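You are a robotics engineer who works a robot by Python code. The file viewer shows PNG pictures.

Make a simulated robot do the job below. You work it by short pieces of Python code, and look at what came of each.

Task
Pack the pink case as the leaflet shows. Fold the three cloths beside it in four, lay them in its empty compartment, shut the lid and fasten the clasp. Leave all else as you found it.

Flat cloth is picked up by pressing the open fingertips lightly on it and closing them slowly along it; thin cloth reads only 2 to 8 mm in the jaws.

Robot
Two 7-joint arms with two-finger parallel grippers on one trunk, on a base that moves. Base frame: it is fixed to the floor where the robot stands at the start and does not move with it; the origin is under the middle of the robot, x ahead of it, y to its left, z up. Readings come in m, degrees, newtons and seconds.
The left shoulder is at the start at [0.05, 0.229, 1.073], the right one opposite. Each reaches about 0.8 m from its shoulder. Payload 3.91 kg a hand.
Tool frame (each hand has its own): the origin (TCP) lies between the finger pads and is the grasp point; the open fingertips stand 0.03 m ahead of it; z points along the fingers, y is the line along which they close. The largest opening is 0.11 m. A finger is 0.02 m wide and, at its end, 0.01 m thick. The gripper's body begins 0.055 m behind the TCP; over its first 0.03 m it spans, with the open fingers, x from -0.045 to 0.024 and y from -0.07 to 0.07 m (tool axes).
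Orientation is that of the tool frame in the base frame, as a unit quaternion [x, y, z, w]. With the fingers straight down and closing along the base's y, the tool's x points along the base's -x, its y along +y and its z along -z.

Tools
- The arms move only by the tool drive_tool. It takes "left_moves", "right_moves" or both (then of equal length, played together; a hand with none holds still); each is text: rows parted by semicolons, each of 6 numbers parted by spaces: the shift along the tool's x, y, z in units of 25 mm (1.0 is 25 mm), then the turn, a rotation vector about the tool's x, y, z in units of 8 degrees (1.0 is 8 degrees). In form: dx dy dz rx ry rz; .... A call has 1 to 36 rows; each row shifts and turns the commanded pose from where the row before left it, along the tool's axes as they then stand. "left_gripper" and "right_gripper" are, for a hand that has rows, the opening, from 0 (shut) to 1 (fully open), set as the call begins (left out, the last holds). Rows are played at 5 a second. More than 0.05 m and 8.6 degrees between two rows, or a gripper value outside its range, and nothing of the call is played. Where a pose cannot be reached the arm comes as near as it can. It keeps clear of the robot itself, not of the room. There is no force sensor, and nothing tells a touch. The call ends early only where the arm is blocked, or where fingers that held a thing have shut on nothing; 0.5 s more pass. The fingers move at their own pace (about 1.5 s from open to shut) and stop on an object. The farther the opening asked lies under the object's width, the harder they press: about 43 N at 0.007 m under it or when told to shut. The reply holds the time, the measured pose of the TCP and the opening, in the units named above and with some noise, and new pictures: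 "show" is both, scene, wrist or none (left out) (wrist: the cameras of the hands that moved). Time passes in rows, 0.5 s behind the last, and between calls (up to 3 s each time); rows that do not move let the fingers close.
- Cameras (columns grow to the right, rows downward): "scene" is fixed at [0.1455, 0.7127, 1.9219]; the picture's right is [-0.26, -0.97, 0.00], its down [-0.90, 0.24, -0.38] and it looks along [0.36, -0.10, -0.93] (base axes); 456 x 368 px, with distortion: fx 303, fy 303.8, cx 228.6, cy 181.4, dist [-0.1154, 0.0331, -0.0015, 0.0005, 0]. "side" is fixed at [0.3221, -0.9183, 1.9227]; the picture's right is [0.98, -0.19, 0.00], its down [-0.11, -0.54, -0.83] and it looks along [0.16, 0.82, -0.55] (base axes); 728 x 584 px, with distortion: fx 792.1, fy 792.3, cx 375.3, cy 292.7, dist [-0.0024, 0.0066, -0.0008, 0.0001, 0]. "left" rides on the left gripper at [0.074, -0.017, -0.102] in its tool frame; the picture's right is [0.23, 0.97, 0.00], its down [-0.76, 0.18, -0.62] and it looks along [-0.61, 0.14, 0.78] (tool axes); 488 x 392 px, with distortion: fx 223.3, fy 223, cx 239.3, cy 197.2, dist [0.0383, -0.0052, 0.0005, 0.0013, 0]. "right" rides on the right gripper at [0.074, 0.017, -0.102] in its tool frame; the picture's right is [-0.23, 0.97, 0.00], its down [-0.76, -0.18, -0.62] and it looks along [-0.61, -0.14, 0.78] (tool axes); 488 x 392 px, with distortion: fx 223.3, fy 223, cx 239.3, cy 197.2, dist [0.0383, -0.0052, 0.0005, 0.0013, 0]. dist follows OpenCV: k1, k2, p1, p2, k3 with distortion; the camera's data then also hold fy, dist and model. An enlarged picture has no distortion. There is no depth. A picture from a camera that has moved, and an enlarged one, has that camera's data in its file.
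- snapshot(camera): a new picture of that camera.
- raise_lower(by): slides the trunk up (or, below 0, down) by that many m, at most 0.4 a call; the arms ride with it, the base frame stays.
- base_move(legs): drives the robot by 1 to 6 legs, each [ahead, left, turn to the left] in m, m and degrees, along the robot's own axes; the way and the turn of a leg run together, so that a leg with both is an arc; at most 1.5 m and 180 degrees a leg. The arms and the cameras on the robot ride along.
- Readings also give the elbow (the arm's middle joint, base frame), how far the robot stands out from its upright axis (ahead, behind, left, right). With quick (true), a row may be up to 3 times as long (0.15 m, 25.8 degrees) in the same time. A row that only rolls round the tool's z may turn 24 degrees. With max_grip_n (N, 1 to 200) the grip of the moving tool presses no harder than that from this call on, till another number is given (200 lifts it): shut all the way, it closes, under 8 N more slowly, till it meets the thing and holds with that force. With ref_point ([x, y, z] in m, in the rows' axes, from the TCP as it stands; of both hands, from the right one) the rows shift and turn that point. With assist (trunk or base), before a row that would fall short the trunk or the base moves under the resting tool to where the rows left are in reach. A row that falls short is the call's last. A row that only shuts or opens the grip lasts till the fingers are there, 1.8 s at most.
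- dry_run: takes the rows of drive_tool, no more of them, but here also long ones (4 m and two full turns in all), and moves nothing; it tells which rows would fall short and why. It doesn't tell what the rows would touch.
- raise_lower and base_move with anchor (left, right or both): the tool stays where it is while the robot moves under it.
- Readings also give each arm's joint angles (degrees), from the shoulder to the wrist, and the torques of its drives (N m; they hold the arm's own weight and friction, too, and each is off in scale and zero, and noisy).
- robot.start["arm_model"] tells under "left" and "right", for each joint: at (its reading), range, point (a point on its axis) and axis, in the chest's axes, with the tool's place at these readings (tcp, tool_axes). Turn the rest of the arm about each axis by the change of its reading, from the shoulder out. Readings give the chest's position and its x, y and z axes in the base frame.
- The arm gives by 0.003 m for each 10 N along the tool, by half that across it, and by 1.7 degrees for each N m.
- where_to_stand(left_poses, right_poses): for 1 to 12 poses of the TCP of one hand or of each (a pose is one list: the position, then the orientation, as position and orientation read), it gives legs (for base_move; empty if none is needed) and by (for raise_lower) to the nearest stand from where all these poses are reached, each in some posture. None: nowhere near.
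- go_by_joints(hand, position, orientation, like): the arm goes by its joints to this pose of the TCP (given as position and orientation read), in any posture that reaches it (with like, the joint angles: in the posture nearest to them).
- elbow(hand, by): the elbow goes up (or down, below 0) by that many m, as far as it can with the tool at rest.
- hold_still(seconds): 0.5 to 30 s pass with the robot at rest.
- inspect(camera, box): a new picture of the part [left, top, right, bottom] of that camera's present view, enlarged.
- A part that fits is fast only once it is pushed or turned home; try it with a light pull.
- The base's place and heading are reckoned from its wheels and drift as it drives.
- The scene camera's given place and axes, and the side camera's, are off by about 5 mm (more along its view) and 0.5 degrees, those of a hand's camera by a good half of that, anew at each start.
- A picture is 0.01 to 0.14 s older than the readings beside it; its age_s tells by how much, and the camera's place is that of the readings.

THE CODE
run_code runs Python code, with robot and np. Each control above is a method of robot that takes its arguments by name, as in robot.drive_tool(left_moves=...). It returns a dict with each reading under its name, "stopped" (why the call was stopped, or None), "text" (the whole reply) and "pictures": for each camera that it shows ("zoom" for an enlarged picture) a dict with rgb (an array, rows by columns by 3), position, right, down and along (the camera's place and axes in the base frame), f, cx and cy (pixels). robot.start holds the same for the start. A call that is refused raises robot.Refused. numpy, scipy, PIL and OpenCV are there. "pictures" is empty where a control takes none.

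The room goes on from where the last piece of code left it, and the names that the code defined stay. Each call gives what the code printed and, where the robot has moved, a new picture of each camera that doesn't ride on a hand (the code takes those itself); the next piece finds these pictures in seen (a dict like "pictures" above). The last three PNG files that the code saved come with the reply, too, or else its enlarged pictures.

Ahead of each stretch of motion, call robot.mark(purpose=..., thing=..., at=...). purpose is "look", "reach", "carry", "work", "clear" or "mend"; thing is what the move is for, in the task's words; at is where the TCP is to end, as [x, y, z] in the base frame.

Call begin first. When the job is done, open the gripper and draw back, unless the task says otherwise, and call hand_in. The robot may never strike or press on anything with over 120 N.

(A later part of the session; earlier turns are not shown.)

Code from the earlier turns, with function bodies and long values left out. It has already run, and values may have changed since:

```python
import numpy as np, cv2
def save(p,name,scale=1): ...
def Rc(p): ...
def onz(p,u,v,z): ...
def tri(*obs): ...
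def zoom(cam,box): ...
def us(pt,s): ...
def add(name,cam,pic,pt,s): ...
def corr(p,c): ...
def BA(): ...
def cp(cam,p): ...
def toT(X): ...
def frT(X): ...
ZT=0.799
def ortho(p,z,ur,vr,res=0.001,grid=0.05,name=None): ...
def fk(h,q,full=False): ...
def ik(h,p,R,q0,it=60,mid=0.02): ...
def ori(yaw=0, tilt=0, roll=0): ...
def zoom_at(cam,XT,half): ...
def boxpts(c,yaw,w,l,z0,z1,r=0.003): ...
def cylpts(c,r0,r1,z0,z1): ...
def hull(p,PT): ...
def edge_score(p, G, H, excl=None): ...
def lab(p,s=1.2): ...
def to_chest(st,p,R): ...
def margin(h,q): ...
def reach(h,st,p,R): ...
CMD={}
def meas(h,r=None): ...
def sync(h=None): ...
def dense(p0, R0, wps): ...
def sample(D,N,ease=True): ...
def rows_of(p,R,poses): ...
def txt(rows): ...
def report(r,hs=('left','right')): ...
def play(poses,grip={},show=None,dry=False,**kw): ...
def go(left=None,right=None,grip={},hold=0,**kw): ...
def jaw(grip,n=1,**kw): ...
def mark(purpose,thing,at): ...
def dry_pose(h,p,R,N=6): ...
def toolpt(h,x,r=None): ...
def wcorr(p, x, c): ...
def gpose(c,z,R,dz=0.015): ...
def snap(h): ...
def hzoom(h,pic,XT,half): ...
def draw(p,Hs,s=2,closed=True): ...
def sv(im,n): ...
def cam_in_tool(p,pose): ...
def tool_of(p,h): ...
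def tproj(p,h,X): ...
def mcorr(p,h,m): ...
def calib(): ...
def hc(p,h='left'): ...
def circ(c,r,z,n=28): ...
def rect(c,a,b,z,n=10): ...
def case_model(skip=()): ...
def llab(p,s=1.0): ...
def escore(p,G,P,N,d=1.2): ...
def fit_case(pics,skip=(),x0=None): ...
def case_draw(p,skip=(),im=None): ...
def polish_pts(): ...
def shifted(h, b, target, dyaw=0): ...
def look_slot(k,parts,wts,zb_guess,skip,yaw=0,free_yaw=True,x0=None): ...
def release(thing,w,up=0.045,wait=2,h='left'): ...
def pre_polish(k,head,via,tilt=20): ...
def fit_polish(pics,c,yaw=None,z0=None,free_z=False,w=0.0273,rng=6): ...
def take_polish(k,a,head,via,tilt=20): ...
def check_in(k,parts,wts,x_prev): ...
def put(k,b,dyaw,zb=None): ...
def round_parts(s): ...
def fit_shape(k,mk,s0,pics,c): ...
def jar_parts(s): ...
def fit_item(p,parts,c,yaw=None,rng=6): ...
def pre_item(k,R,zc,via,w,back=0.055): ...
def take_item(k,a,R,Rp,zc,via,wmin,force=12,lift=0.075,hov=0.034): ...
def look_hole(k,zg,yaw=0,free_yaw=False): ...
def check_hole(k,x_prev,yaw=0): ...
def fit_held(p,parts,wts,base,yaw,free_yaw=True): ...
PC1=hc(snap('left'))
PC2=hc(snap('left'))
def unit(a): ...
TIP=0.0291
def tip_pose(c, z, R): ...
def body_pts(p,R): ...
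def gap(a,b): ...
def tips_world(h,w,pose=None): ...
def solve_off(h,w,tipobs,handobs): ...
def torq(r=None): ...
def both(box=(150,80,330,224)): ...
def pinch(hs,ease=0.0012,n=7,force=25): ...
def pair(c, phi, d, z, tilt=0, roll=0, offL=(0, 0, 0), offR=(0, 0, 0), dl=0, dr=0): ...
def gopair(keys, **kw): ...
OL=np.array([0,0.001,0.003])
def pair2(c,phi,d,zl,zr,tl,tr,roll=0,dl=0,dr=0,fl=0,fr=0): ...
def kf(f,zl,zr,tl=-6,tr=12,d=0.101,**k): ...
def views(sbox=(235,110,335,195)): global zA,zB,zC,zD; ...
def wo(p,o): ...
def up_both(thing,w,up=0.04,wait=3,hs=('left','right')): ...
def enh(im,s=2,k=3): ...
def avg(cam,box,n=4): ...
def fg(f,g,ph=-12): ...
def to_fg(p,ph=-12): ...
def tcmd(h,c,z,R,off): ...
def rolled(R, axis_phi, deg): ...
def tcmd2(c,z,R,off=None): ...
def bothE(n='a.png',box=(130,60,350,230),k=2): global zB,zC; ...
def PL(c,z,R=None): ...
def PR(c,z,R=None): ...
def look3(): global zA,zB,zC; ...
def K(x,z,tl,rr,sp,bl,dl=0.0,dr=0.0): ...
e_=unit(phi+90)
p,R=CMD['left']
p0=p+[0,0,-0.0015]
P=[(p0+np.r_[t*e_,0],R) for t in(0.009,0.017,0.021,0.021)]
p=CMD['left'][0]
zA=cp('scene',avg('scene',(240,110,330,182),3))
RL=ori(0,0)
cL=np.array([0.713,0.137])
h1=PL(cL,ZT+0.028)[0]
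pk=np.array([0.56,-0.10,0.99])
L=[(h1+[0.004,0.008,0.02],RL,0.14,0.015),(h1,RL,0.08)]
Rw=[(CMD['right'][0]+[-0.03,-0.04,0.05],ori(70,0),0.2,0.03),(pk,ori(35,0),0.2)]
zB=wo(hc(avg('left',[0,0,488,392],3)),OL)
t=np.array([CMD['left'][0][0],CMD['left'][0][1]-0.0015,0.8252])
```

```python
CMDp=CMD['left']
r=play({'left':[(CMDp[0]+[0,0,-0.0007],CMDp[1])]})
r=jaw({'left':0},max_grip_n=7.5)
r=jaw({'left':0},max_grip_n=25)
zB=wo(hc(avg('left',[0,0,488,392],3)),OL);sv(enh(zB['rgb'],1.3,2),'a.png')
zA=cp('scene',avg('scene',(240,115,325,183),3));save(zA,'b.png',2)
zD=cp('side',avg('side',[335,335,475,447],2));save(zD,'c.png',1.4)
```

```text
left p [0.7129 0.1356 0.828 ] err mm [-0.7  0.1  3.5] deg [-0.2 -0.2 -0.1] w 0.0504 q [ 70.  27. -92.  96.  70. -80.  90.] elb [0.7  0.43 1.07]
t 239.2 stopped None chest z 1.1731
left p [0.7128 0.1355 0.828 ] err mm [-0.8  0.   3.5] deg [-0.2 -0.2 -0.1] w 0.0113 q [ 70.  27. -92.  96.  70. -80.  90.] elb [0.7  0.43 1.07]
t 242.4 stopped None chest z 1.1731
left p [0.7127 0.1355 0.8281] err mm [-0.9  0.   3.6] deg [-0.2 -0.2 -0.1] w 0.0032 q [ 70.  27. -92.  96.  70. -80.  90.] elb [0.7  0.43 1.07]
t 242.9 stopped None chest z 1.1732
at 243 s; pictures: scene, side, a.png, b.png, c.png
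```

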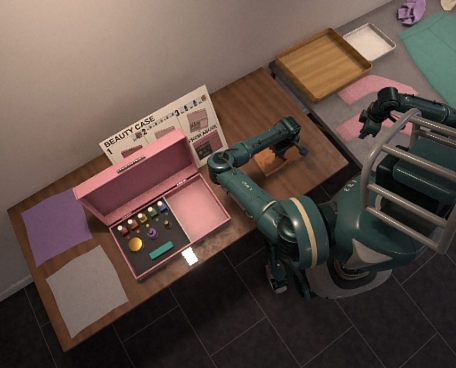

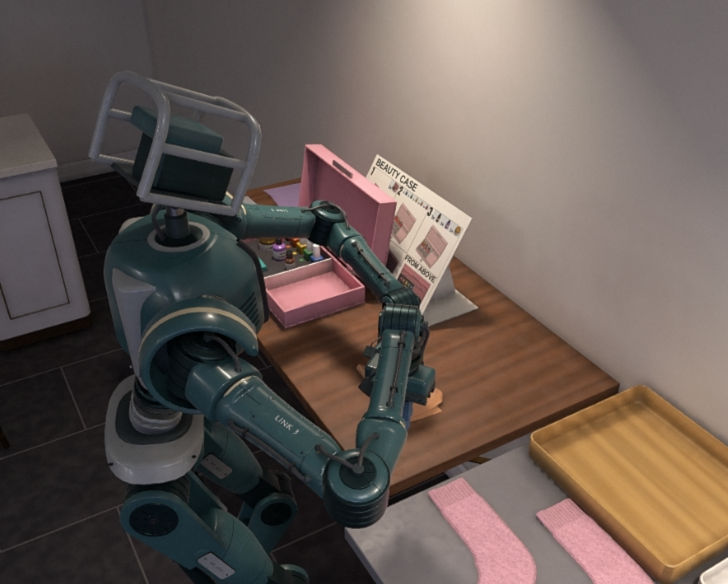

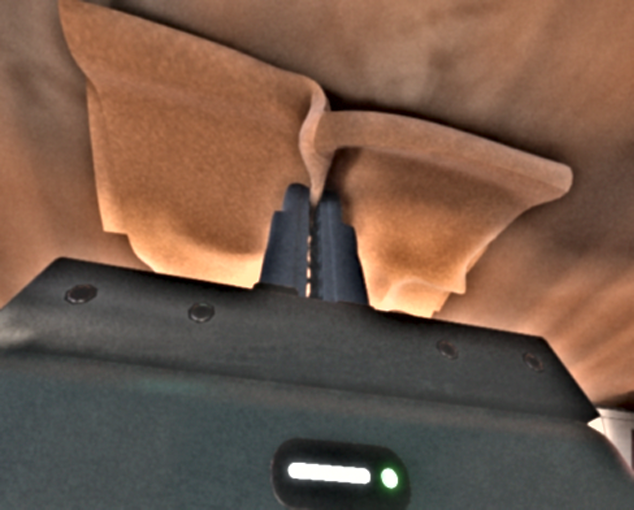

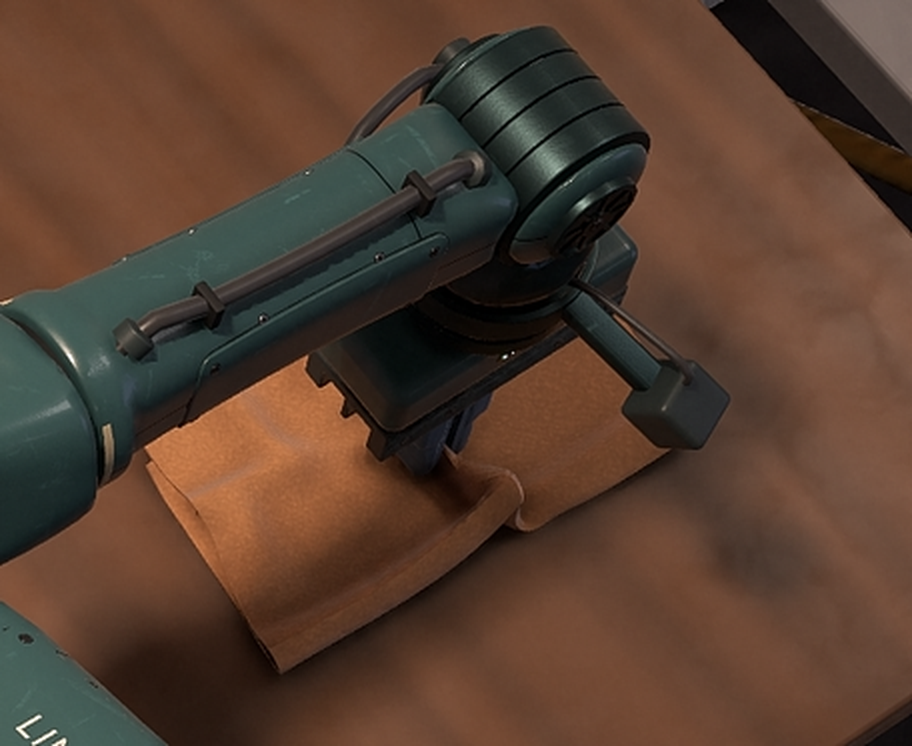

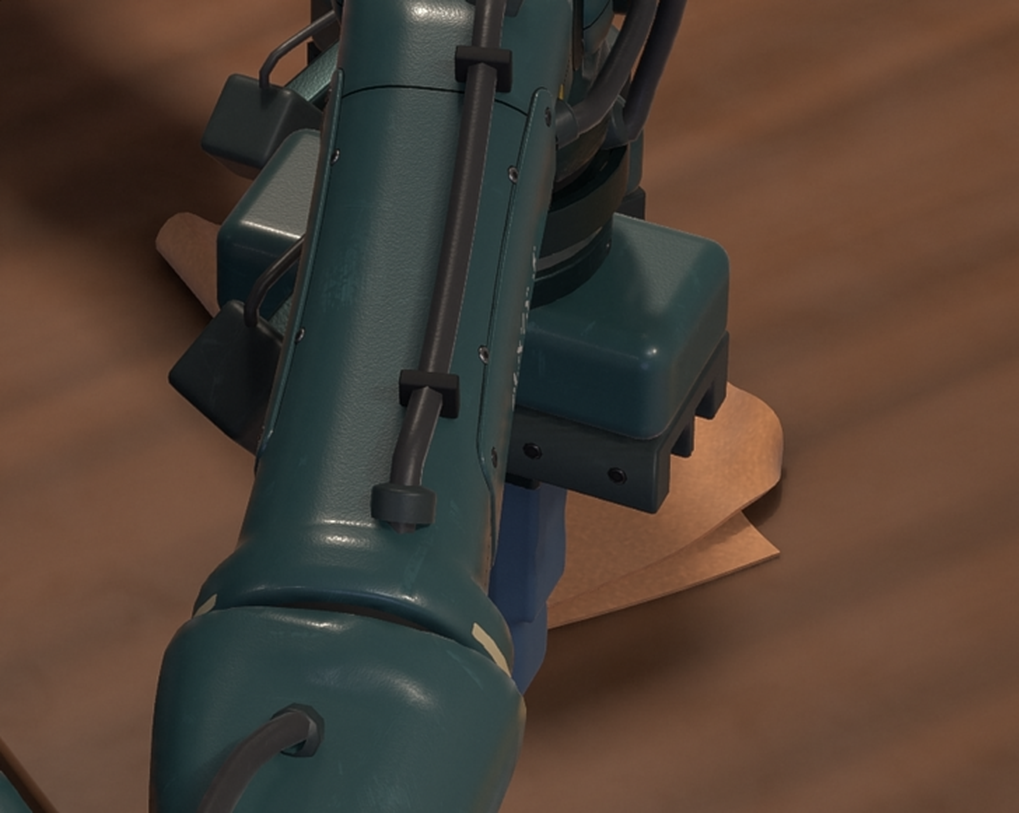

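```python
p,R=CMD['left'];t=p+[0,0.0,0.07]
mark('work','orange cloth',t)
r=go(left=[(t,R,0.07)])
def lookL(sbox=(240,110,330,182),dbox=(335,320,475,432)):
    global zA,zB,zD
    zB=wo(hc(avg('left',[0,0,488,392],3)),OL);sv(enh(zB['rgb'],1.3,2),'a.png')
    zA=cp('scene',avg('scene',sbox,3));save(zA,'b.png',2)
    zD=cp('side',avg('side',dbox,2));save(zD,'c.png',1.4)
lookL()
```

```text
left p [0.713  0.1355 0.8971] err mm [-0.6  0.   2.6] deg [-0.2 -0.2  0.1] w 0.0032 q [ 76.  28. -89. 101.  77. -87.  92.] elb [0.7  0.44 1.11]
t 244.7 stopped None chest z 1.1734
at 245 s; pictures: scene, side, a.png, b.png, c.png
```

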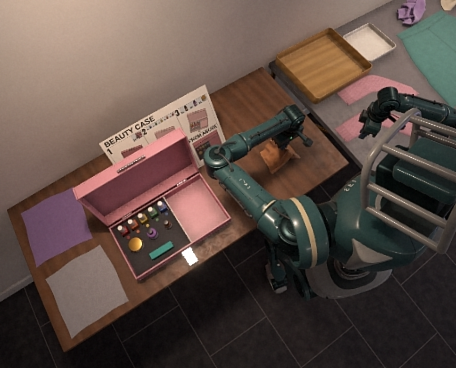

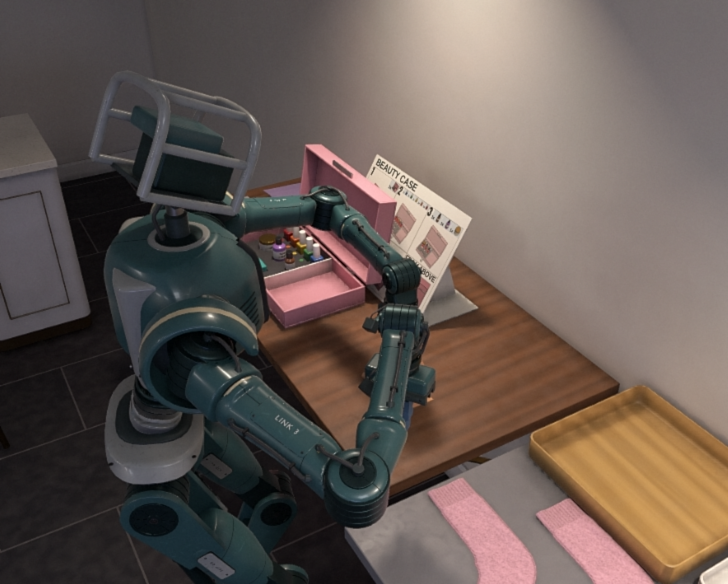

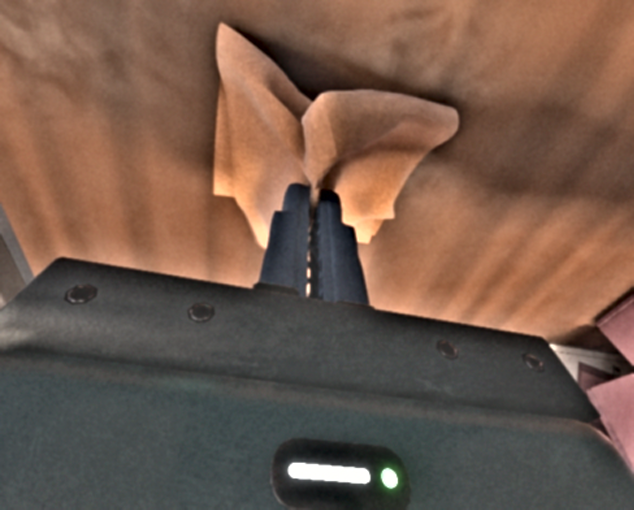

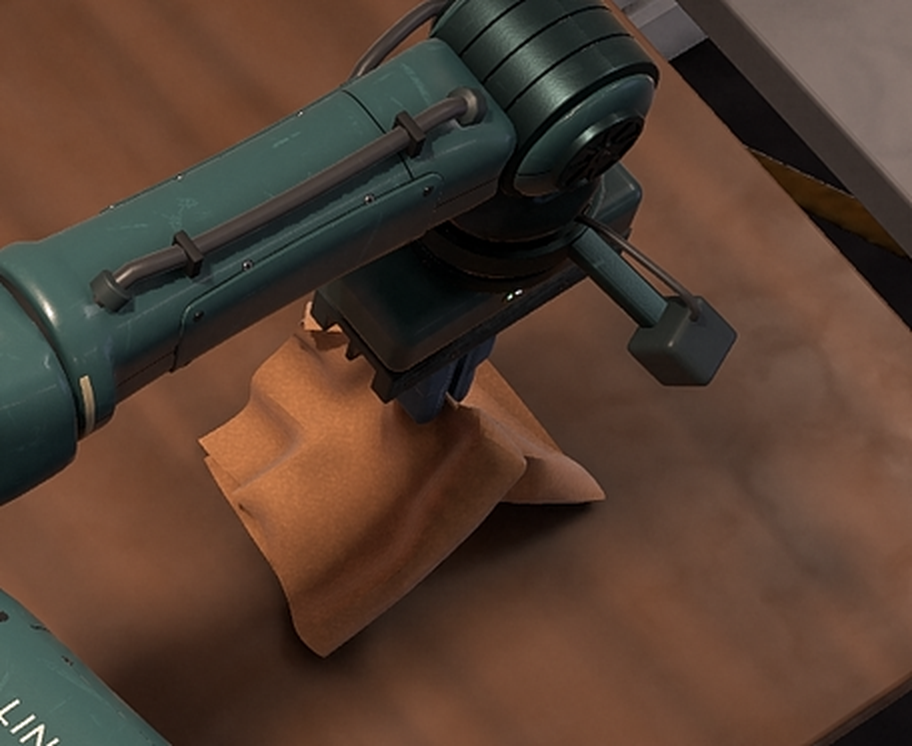

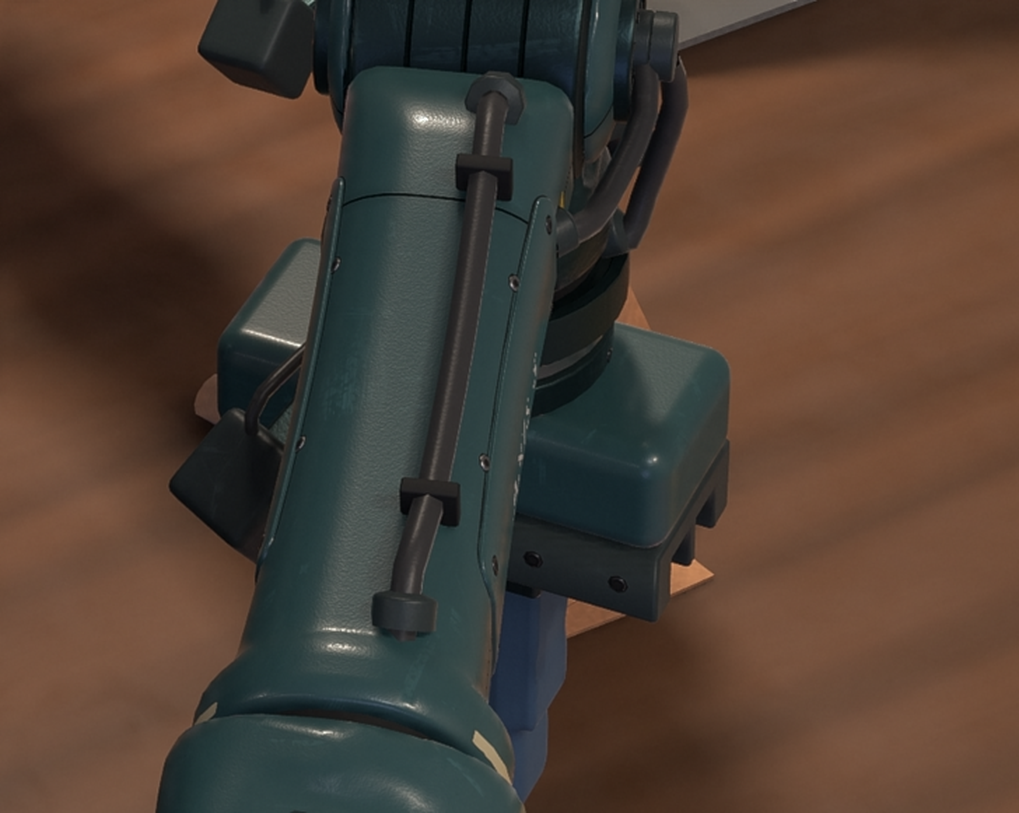

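```python
p,R=CMD['left']
t=np.array([0.70,0.33,0.955])
mark('carry','orange cloth',t)
w=[(p+[0,0.015,0.058],R,0.09,0.03),(t,R,0.12)]
r=go(left=w,dry=True);r=go(left=w)
zB=wo(hc(avg('left',[100,20,380,244],3)),OL);sv(enh(zB['rgb'],1.3,2),'a.png')
zA=zoom_at('scene',(0.70,0.33,0.88),45);save(zA,'b.png',2)
zD=zoom_at('side',(0.70,0.33,0.88),70);save(zD,'c.png',1.4)
```

```text
12 every row is in reach
left p [0.6993 0.3305 0.9566] err mm [-0.7  0.5  1.6] deg [-0.1 -0.1 -0. ] w 0.0032 q [ 78.  67. -82. 127.  84. -90.  79.] elb [0.62 0.62 1.15]
t 247.7 stopped None chest z 1.1724
at 249 s; pictures: scene, side, a.png, b.png, c.png
```

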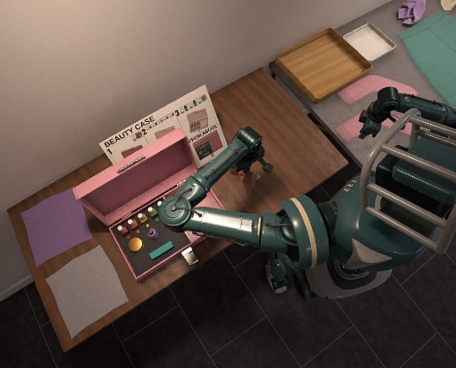

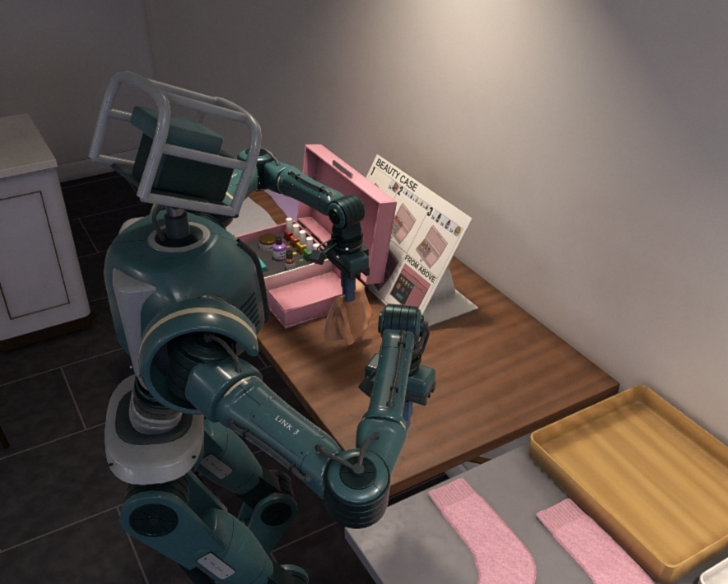

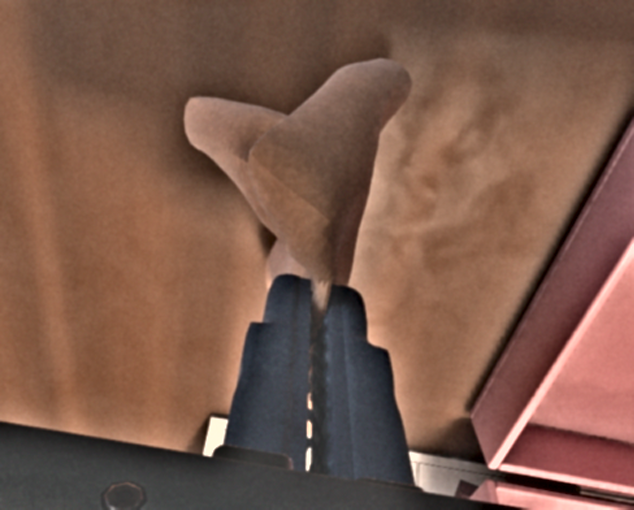

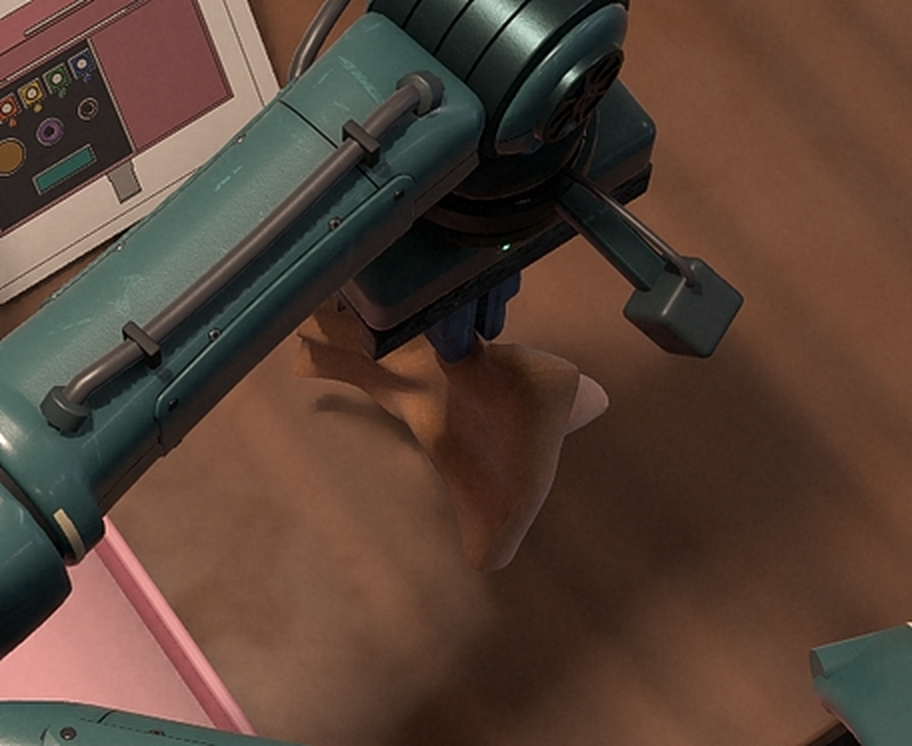

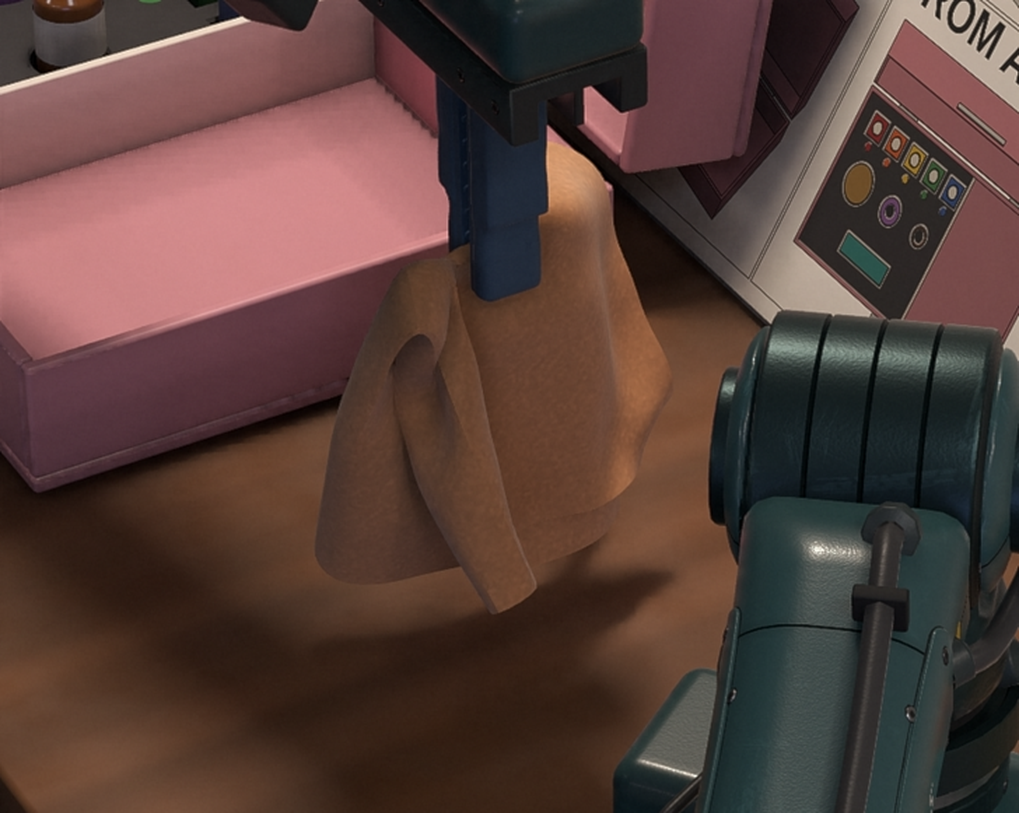

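```python
def LK(v,zt,roll,sp,bl,u=0.70):
    R=rolled(ori(0,0),-90,roll);return (np.array([u,v,zt])-TIP*R[:,2]-OL-[0,0,0.002],R,sp,bl)
w=[LK(0.385,0.895,12,0.09,0.02),LK(0.44,0.868,30,0.08,0.02),LK(0.50,0.866,30,0.06,0.01),LK(0.535,0.866,26,0.05,0)]
r=go(left=w,dry=True)
mark('carry','orange cloth',LK(0.59,0.83,10,0,0)[0]);r=go(left=w)
def lookC(X=(0.70,0.53,0.84)):
    global zA,zB,zD
    zB=wo(hc(avg('left',[0,0,488,300],3)),OL);sv(enh(zB['rgb'],1.3,2),'a.png')
    zA=zoom_at('scene',X,45);save(zA,'b.png',2)
    zD=zoom_at('side',X,70);save(zD,'c.png',1.4)
lookC()
```

```text
18 every row is in reach
left p [0.7003 0.5466 0.8884] err mm [ 0.3 -0.1  1.2] deg [-0.2  0.  -0.1] w 0.0032 q [ 67. 106. -95. 108. 117. -56.   6.] elb [0.45 0.71 1.2 ]
t 252.7 stopped None chest z 1.1732
at 253 s; pictures: scene, side, a.png, b.png, c.png
```

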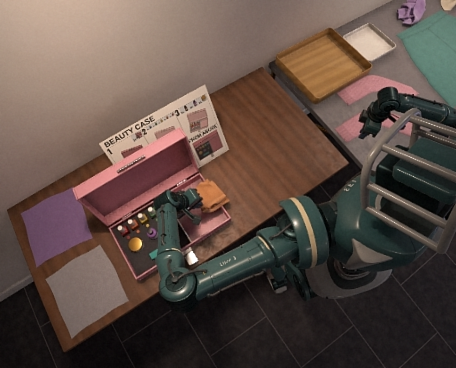

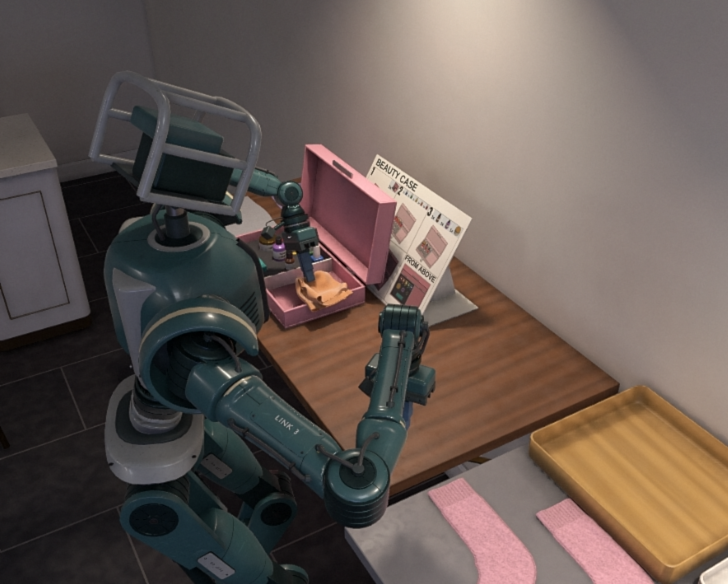

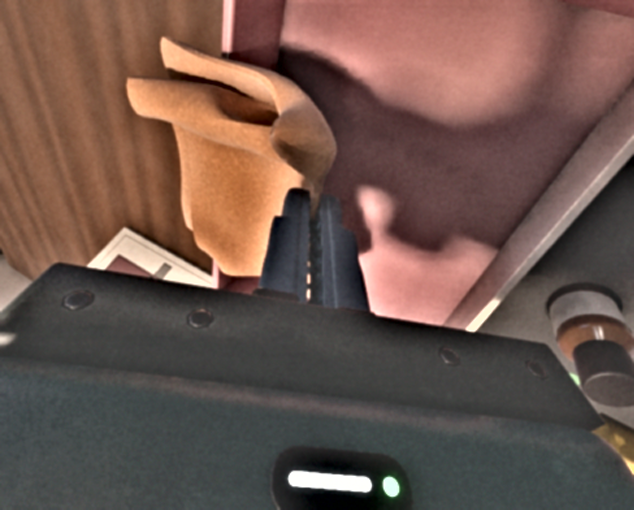

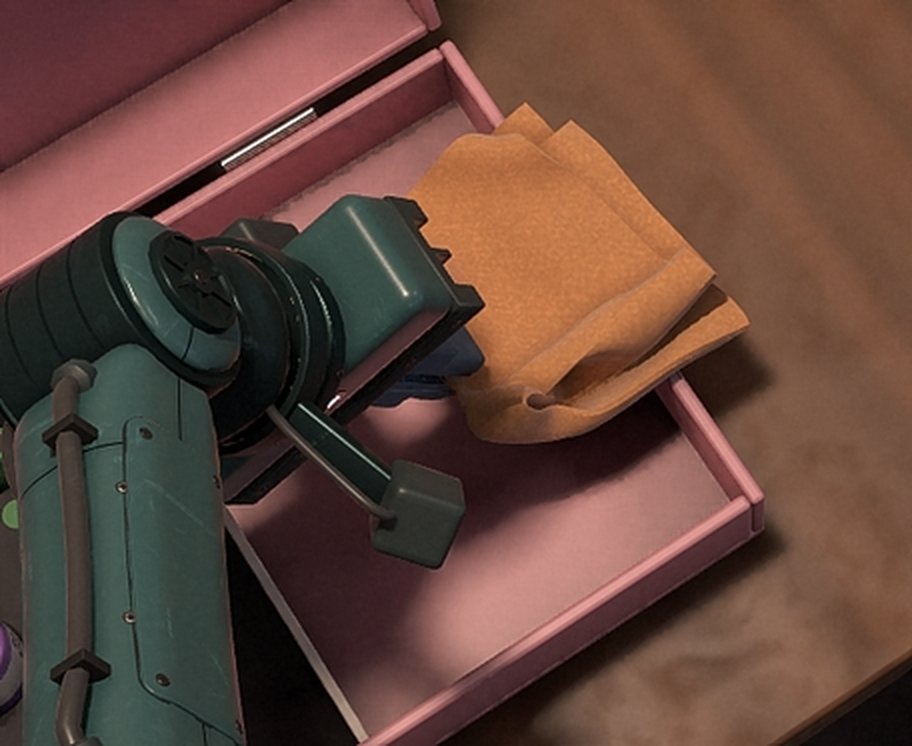

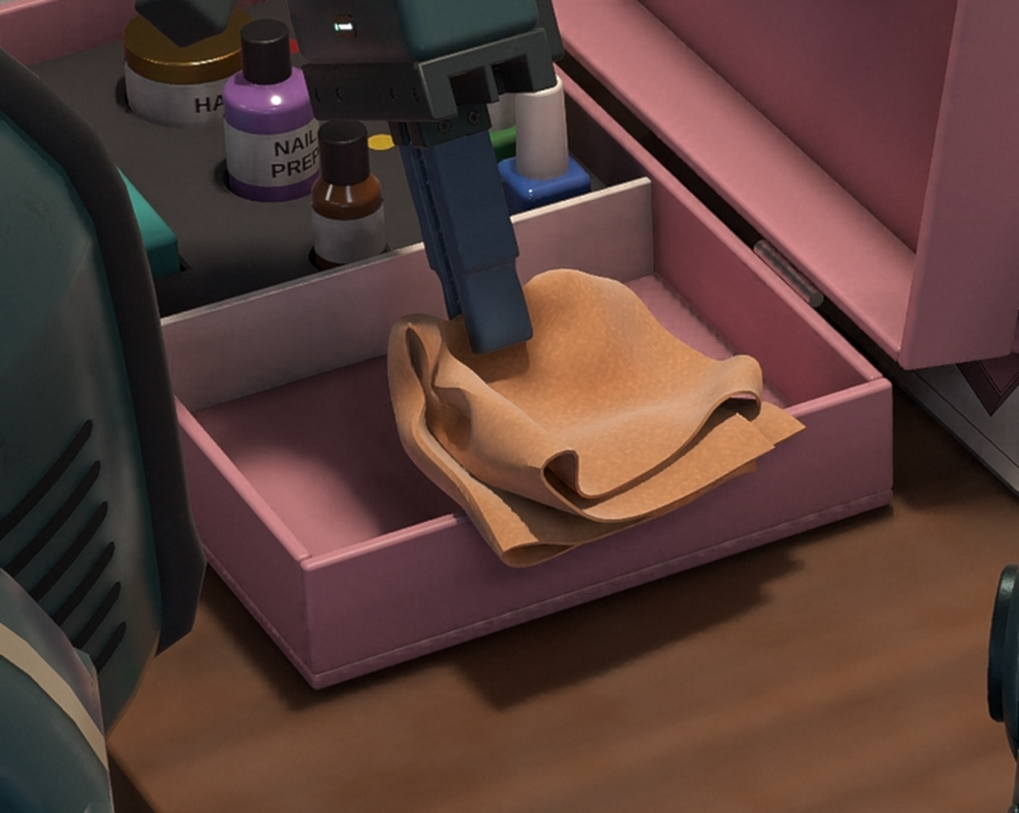

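```python
w=[LK(0.599,0.860,15,0.06,0.012,0.696),LK(0.597,0.830,10,0.05,0,0.695)]
r=go(left=w,dry=True);r=go(left=w);lookC((0.70,0.55,0.83))
```

```text
9 every row is in reach
left p [0.6954 0.6011 0.855 ] err mm [0.4 0.  1.3] deg [-0.4 -0.2 -0.3] w 0.0032 q [ 61. 105. -93. 107. 100. -55.  14.] elb [0.45 0.71 1.2 ]
t 255.1 stopped None chest z 1.1732
at 255 s; pictures: scene, side, a.png, b.png, c.png
```

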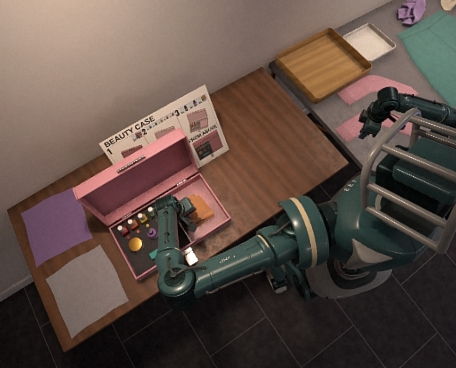

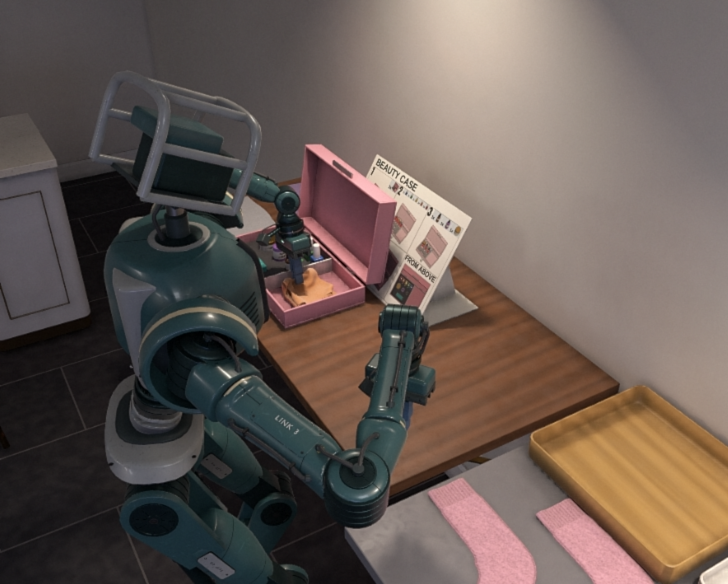

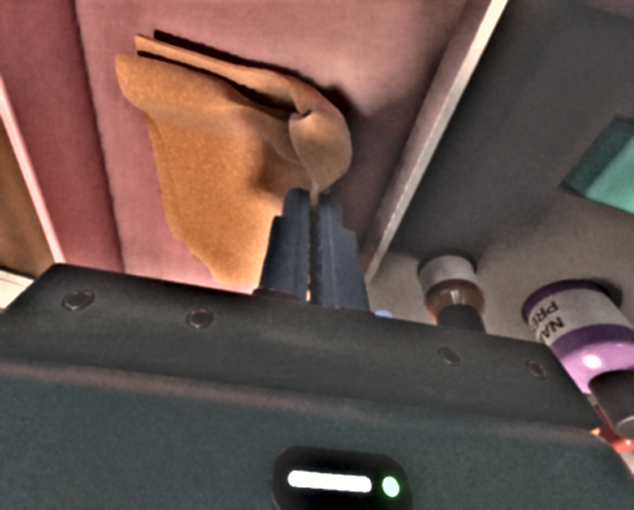

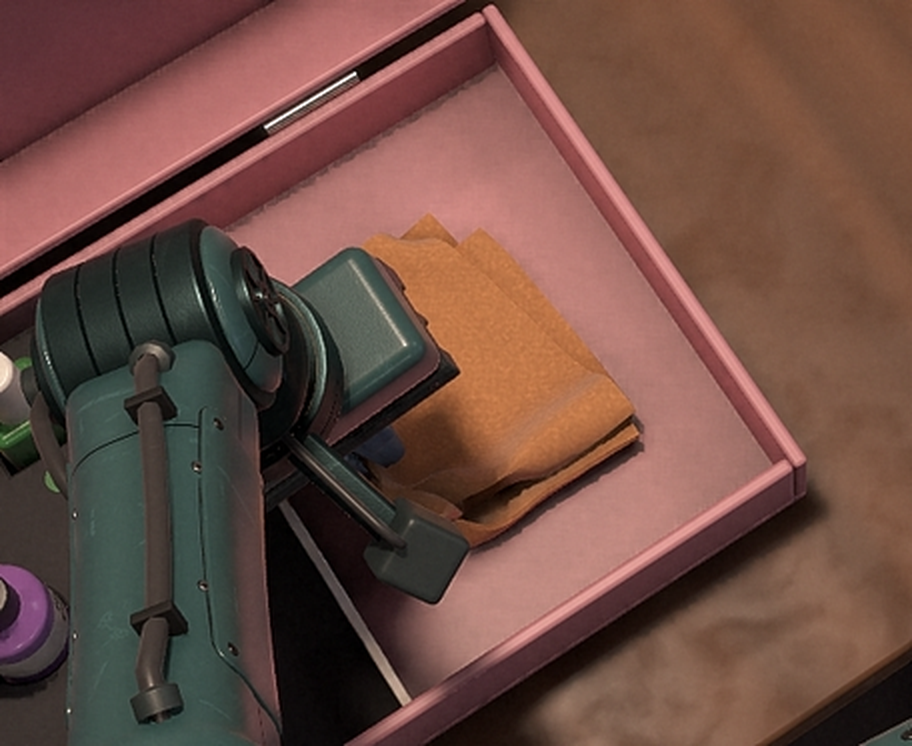

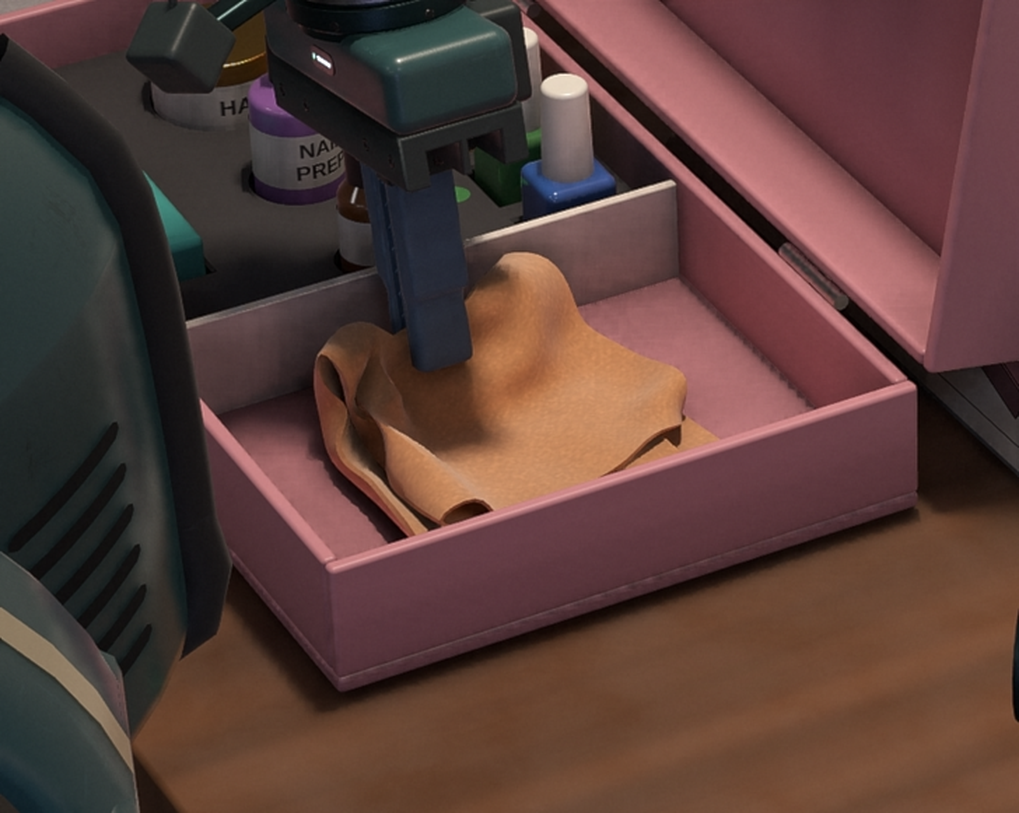

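```python
p,R=CMD['left']
t1=p+[0,0.003,0.05];t2=np.array([0.60,0.55,1.0])
mark('clear','orange cloth',t2)
D=dense(p,R,[(t1,R,0.1,0.02),(p+[-0.02,-0.005,0.11],ori(0,0),0.16,0.03),(t2,ori(-20,0),0.2)])
P=[CMD['left']]*1+sample(D,int(np.ceil(D[3][-1]/0.2))+1)
play({'left':P},dry=True)
r=play({'left':P},{'left':0.018});lookC((0.70,0.55,0.83))
```

```text
10 every row is in reach
left p [0.5998 0.5505 1.0015] err mm [-0.2  0.5  1.5] deg [-0.3 -0.1 -0. ] w 0.0182 q [ 68. 126. -73. 140.  98. -80.  14.] elb [0.34 0.7  1.24]
t 257.9 stopped None chest z 1.1725
at 258 s; pictures: scene, side, a.png, b.png, c.png
```

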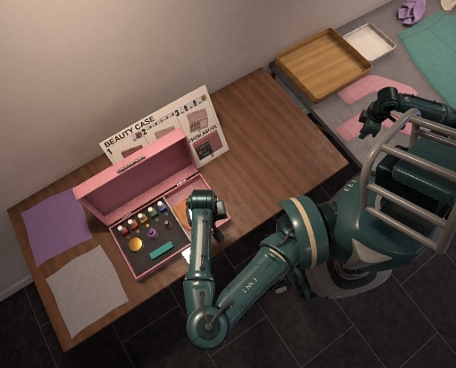

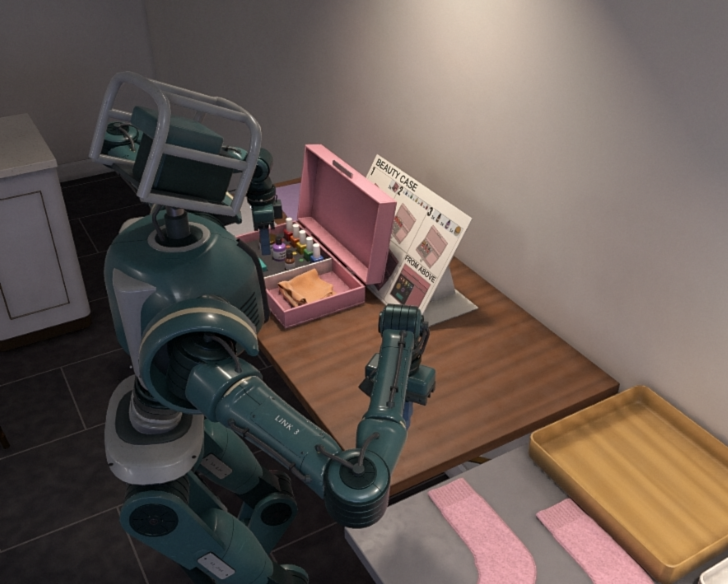

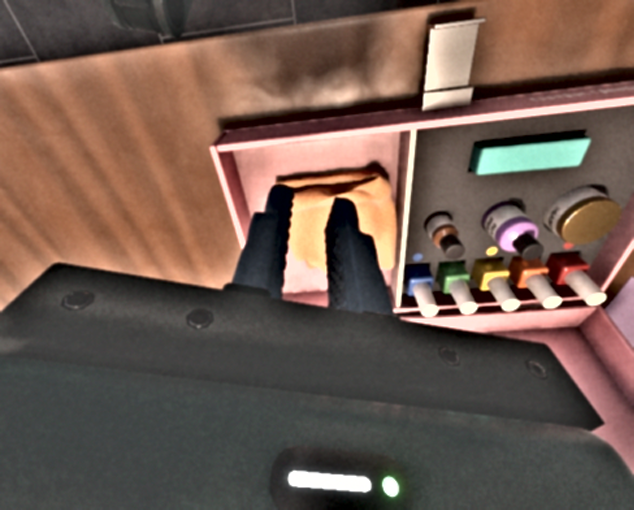

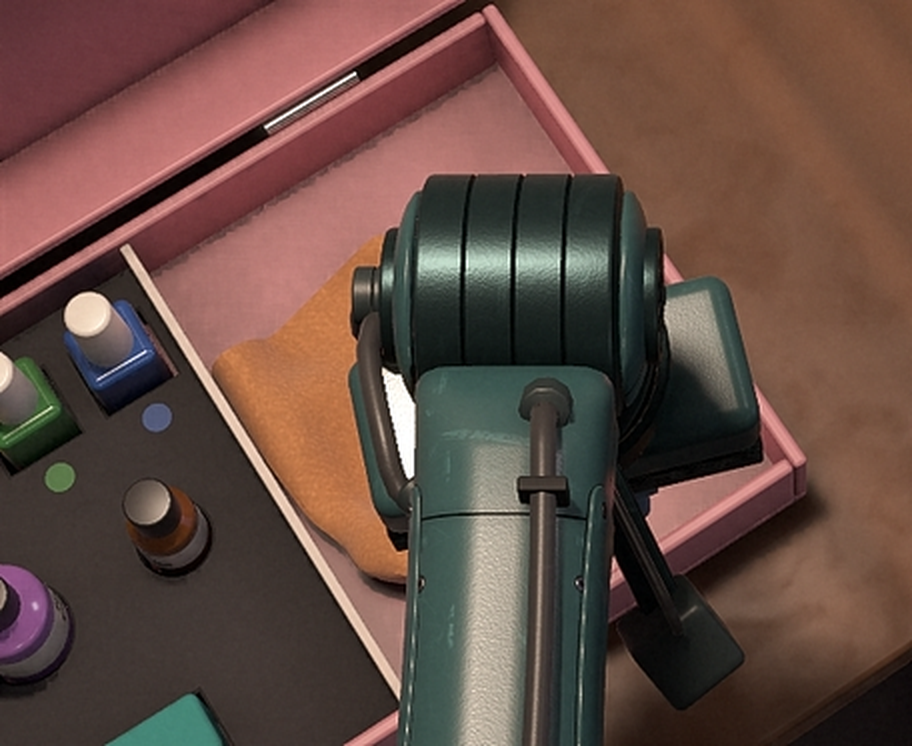

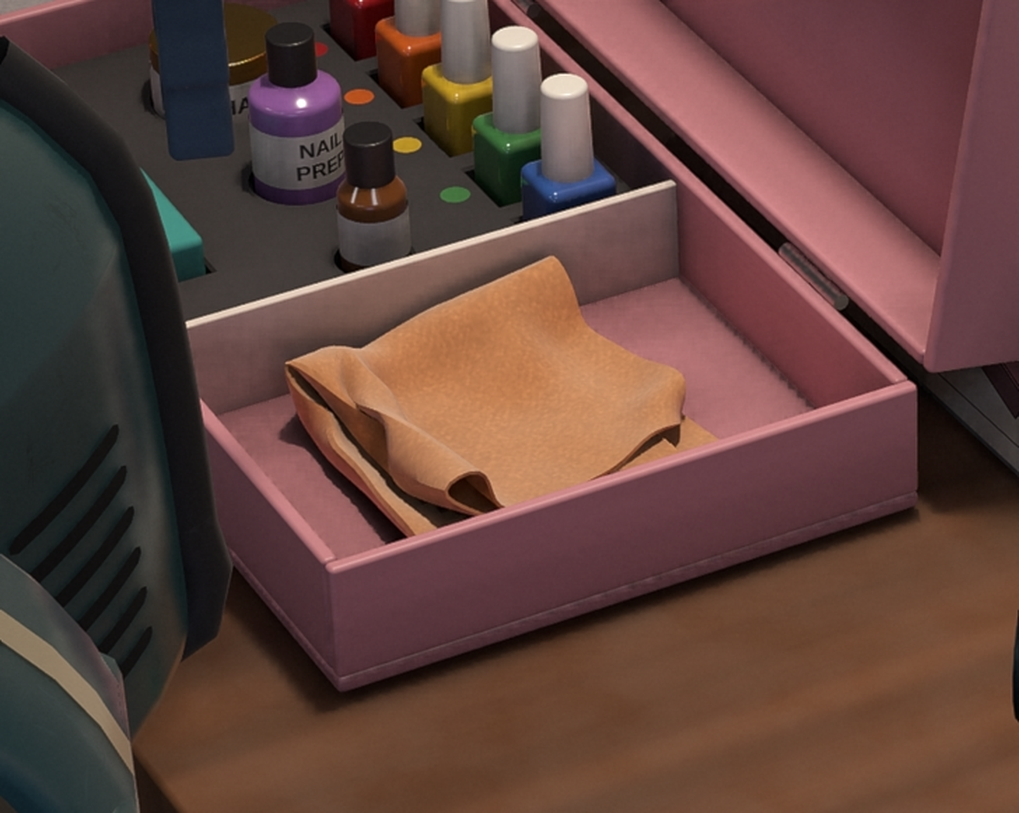

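```python
FL=hc(avg('left',[0,0,488,392],2));XL=fit_case([FL]) if False else None
ZC3=hc(avg('left',[295,0,395,80],4));sv(enh(ZC3['rgb'],1.0,2),'a.png')
sv(np.hstack([cv2.resize(p_['rgb'],None,fx=1.8,fy=1.8) for p_ in(PC1,PC2)]),'b.png')
s_=cp('side',snap('side'));im=np.clip((s_['rgb']/255.)**0.55*255,0,255).astype('u1')
s2=cp('scene',snap('scene'));im2=cv2.resize(np.clip((s2['rgb']/255.)**0.55*255,0,255).astype('u1'),(724,584))
sv(np.hstack([im,im2]),'c.png')
print(toT(onz(s_,3,446,0)),toT(onz(s_,90,322,0)),toT(onz(s_,0,347,0)))
print(toT(onz(PC2,*us((680,402),2),0)),toT(onz(PC2,*us((885,370),2),0)))
```

```text
[-0.1021  1.3555  0.    ] [ 0.3301  1.9395 -0.    ] [-0.0211  1.9467 -0.    ]
[-0.103  1.377  0.   ] [-0.5858  1.1539  0.    ]
at 258 s; pictures: a.png, b.png, c.png
```

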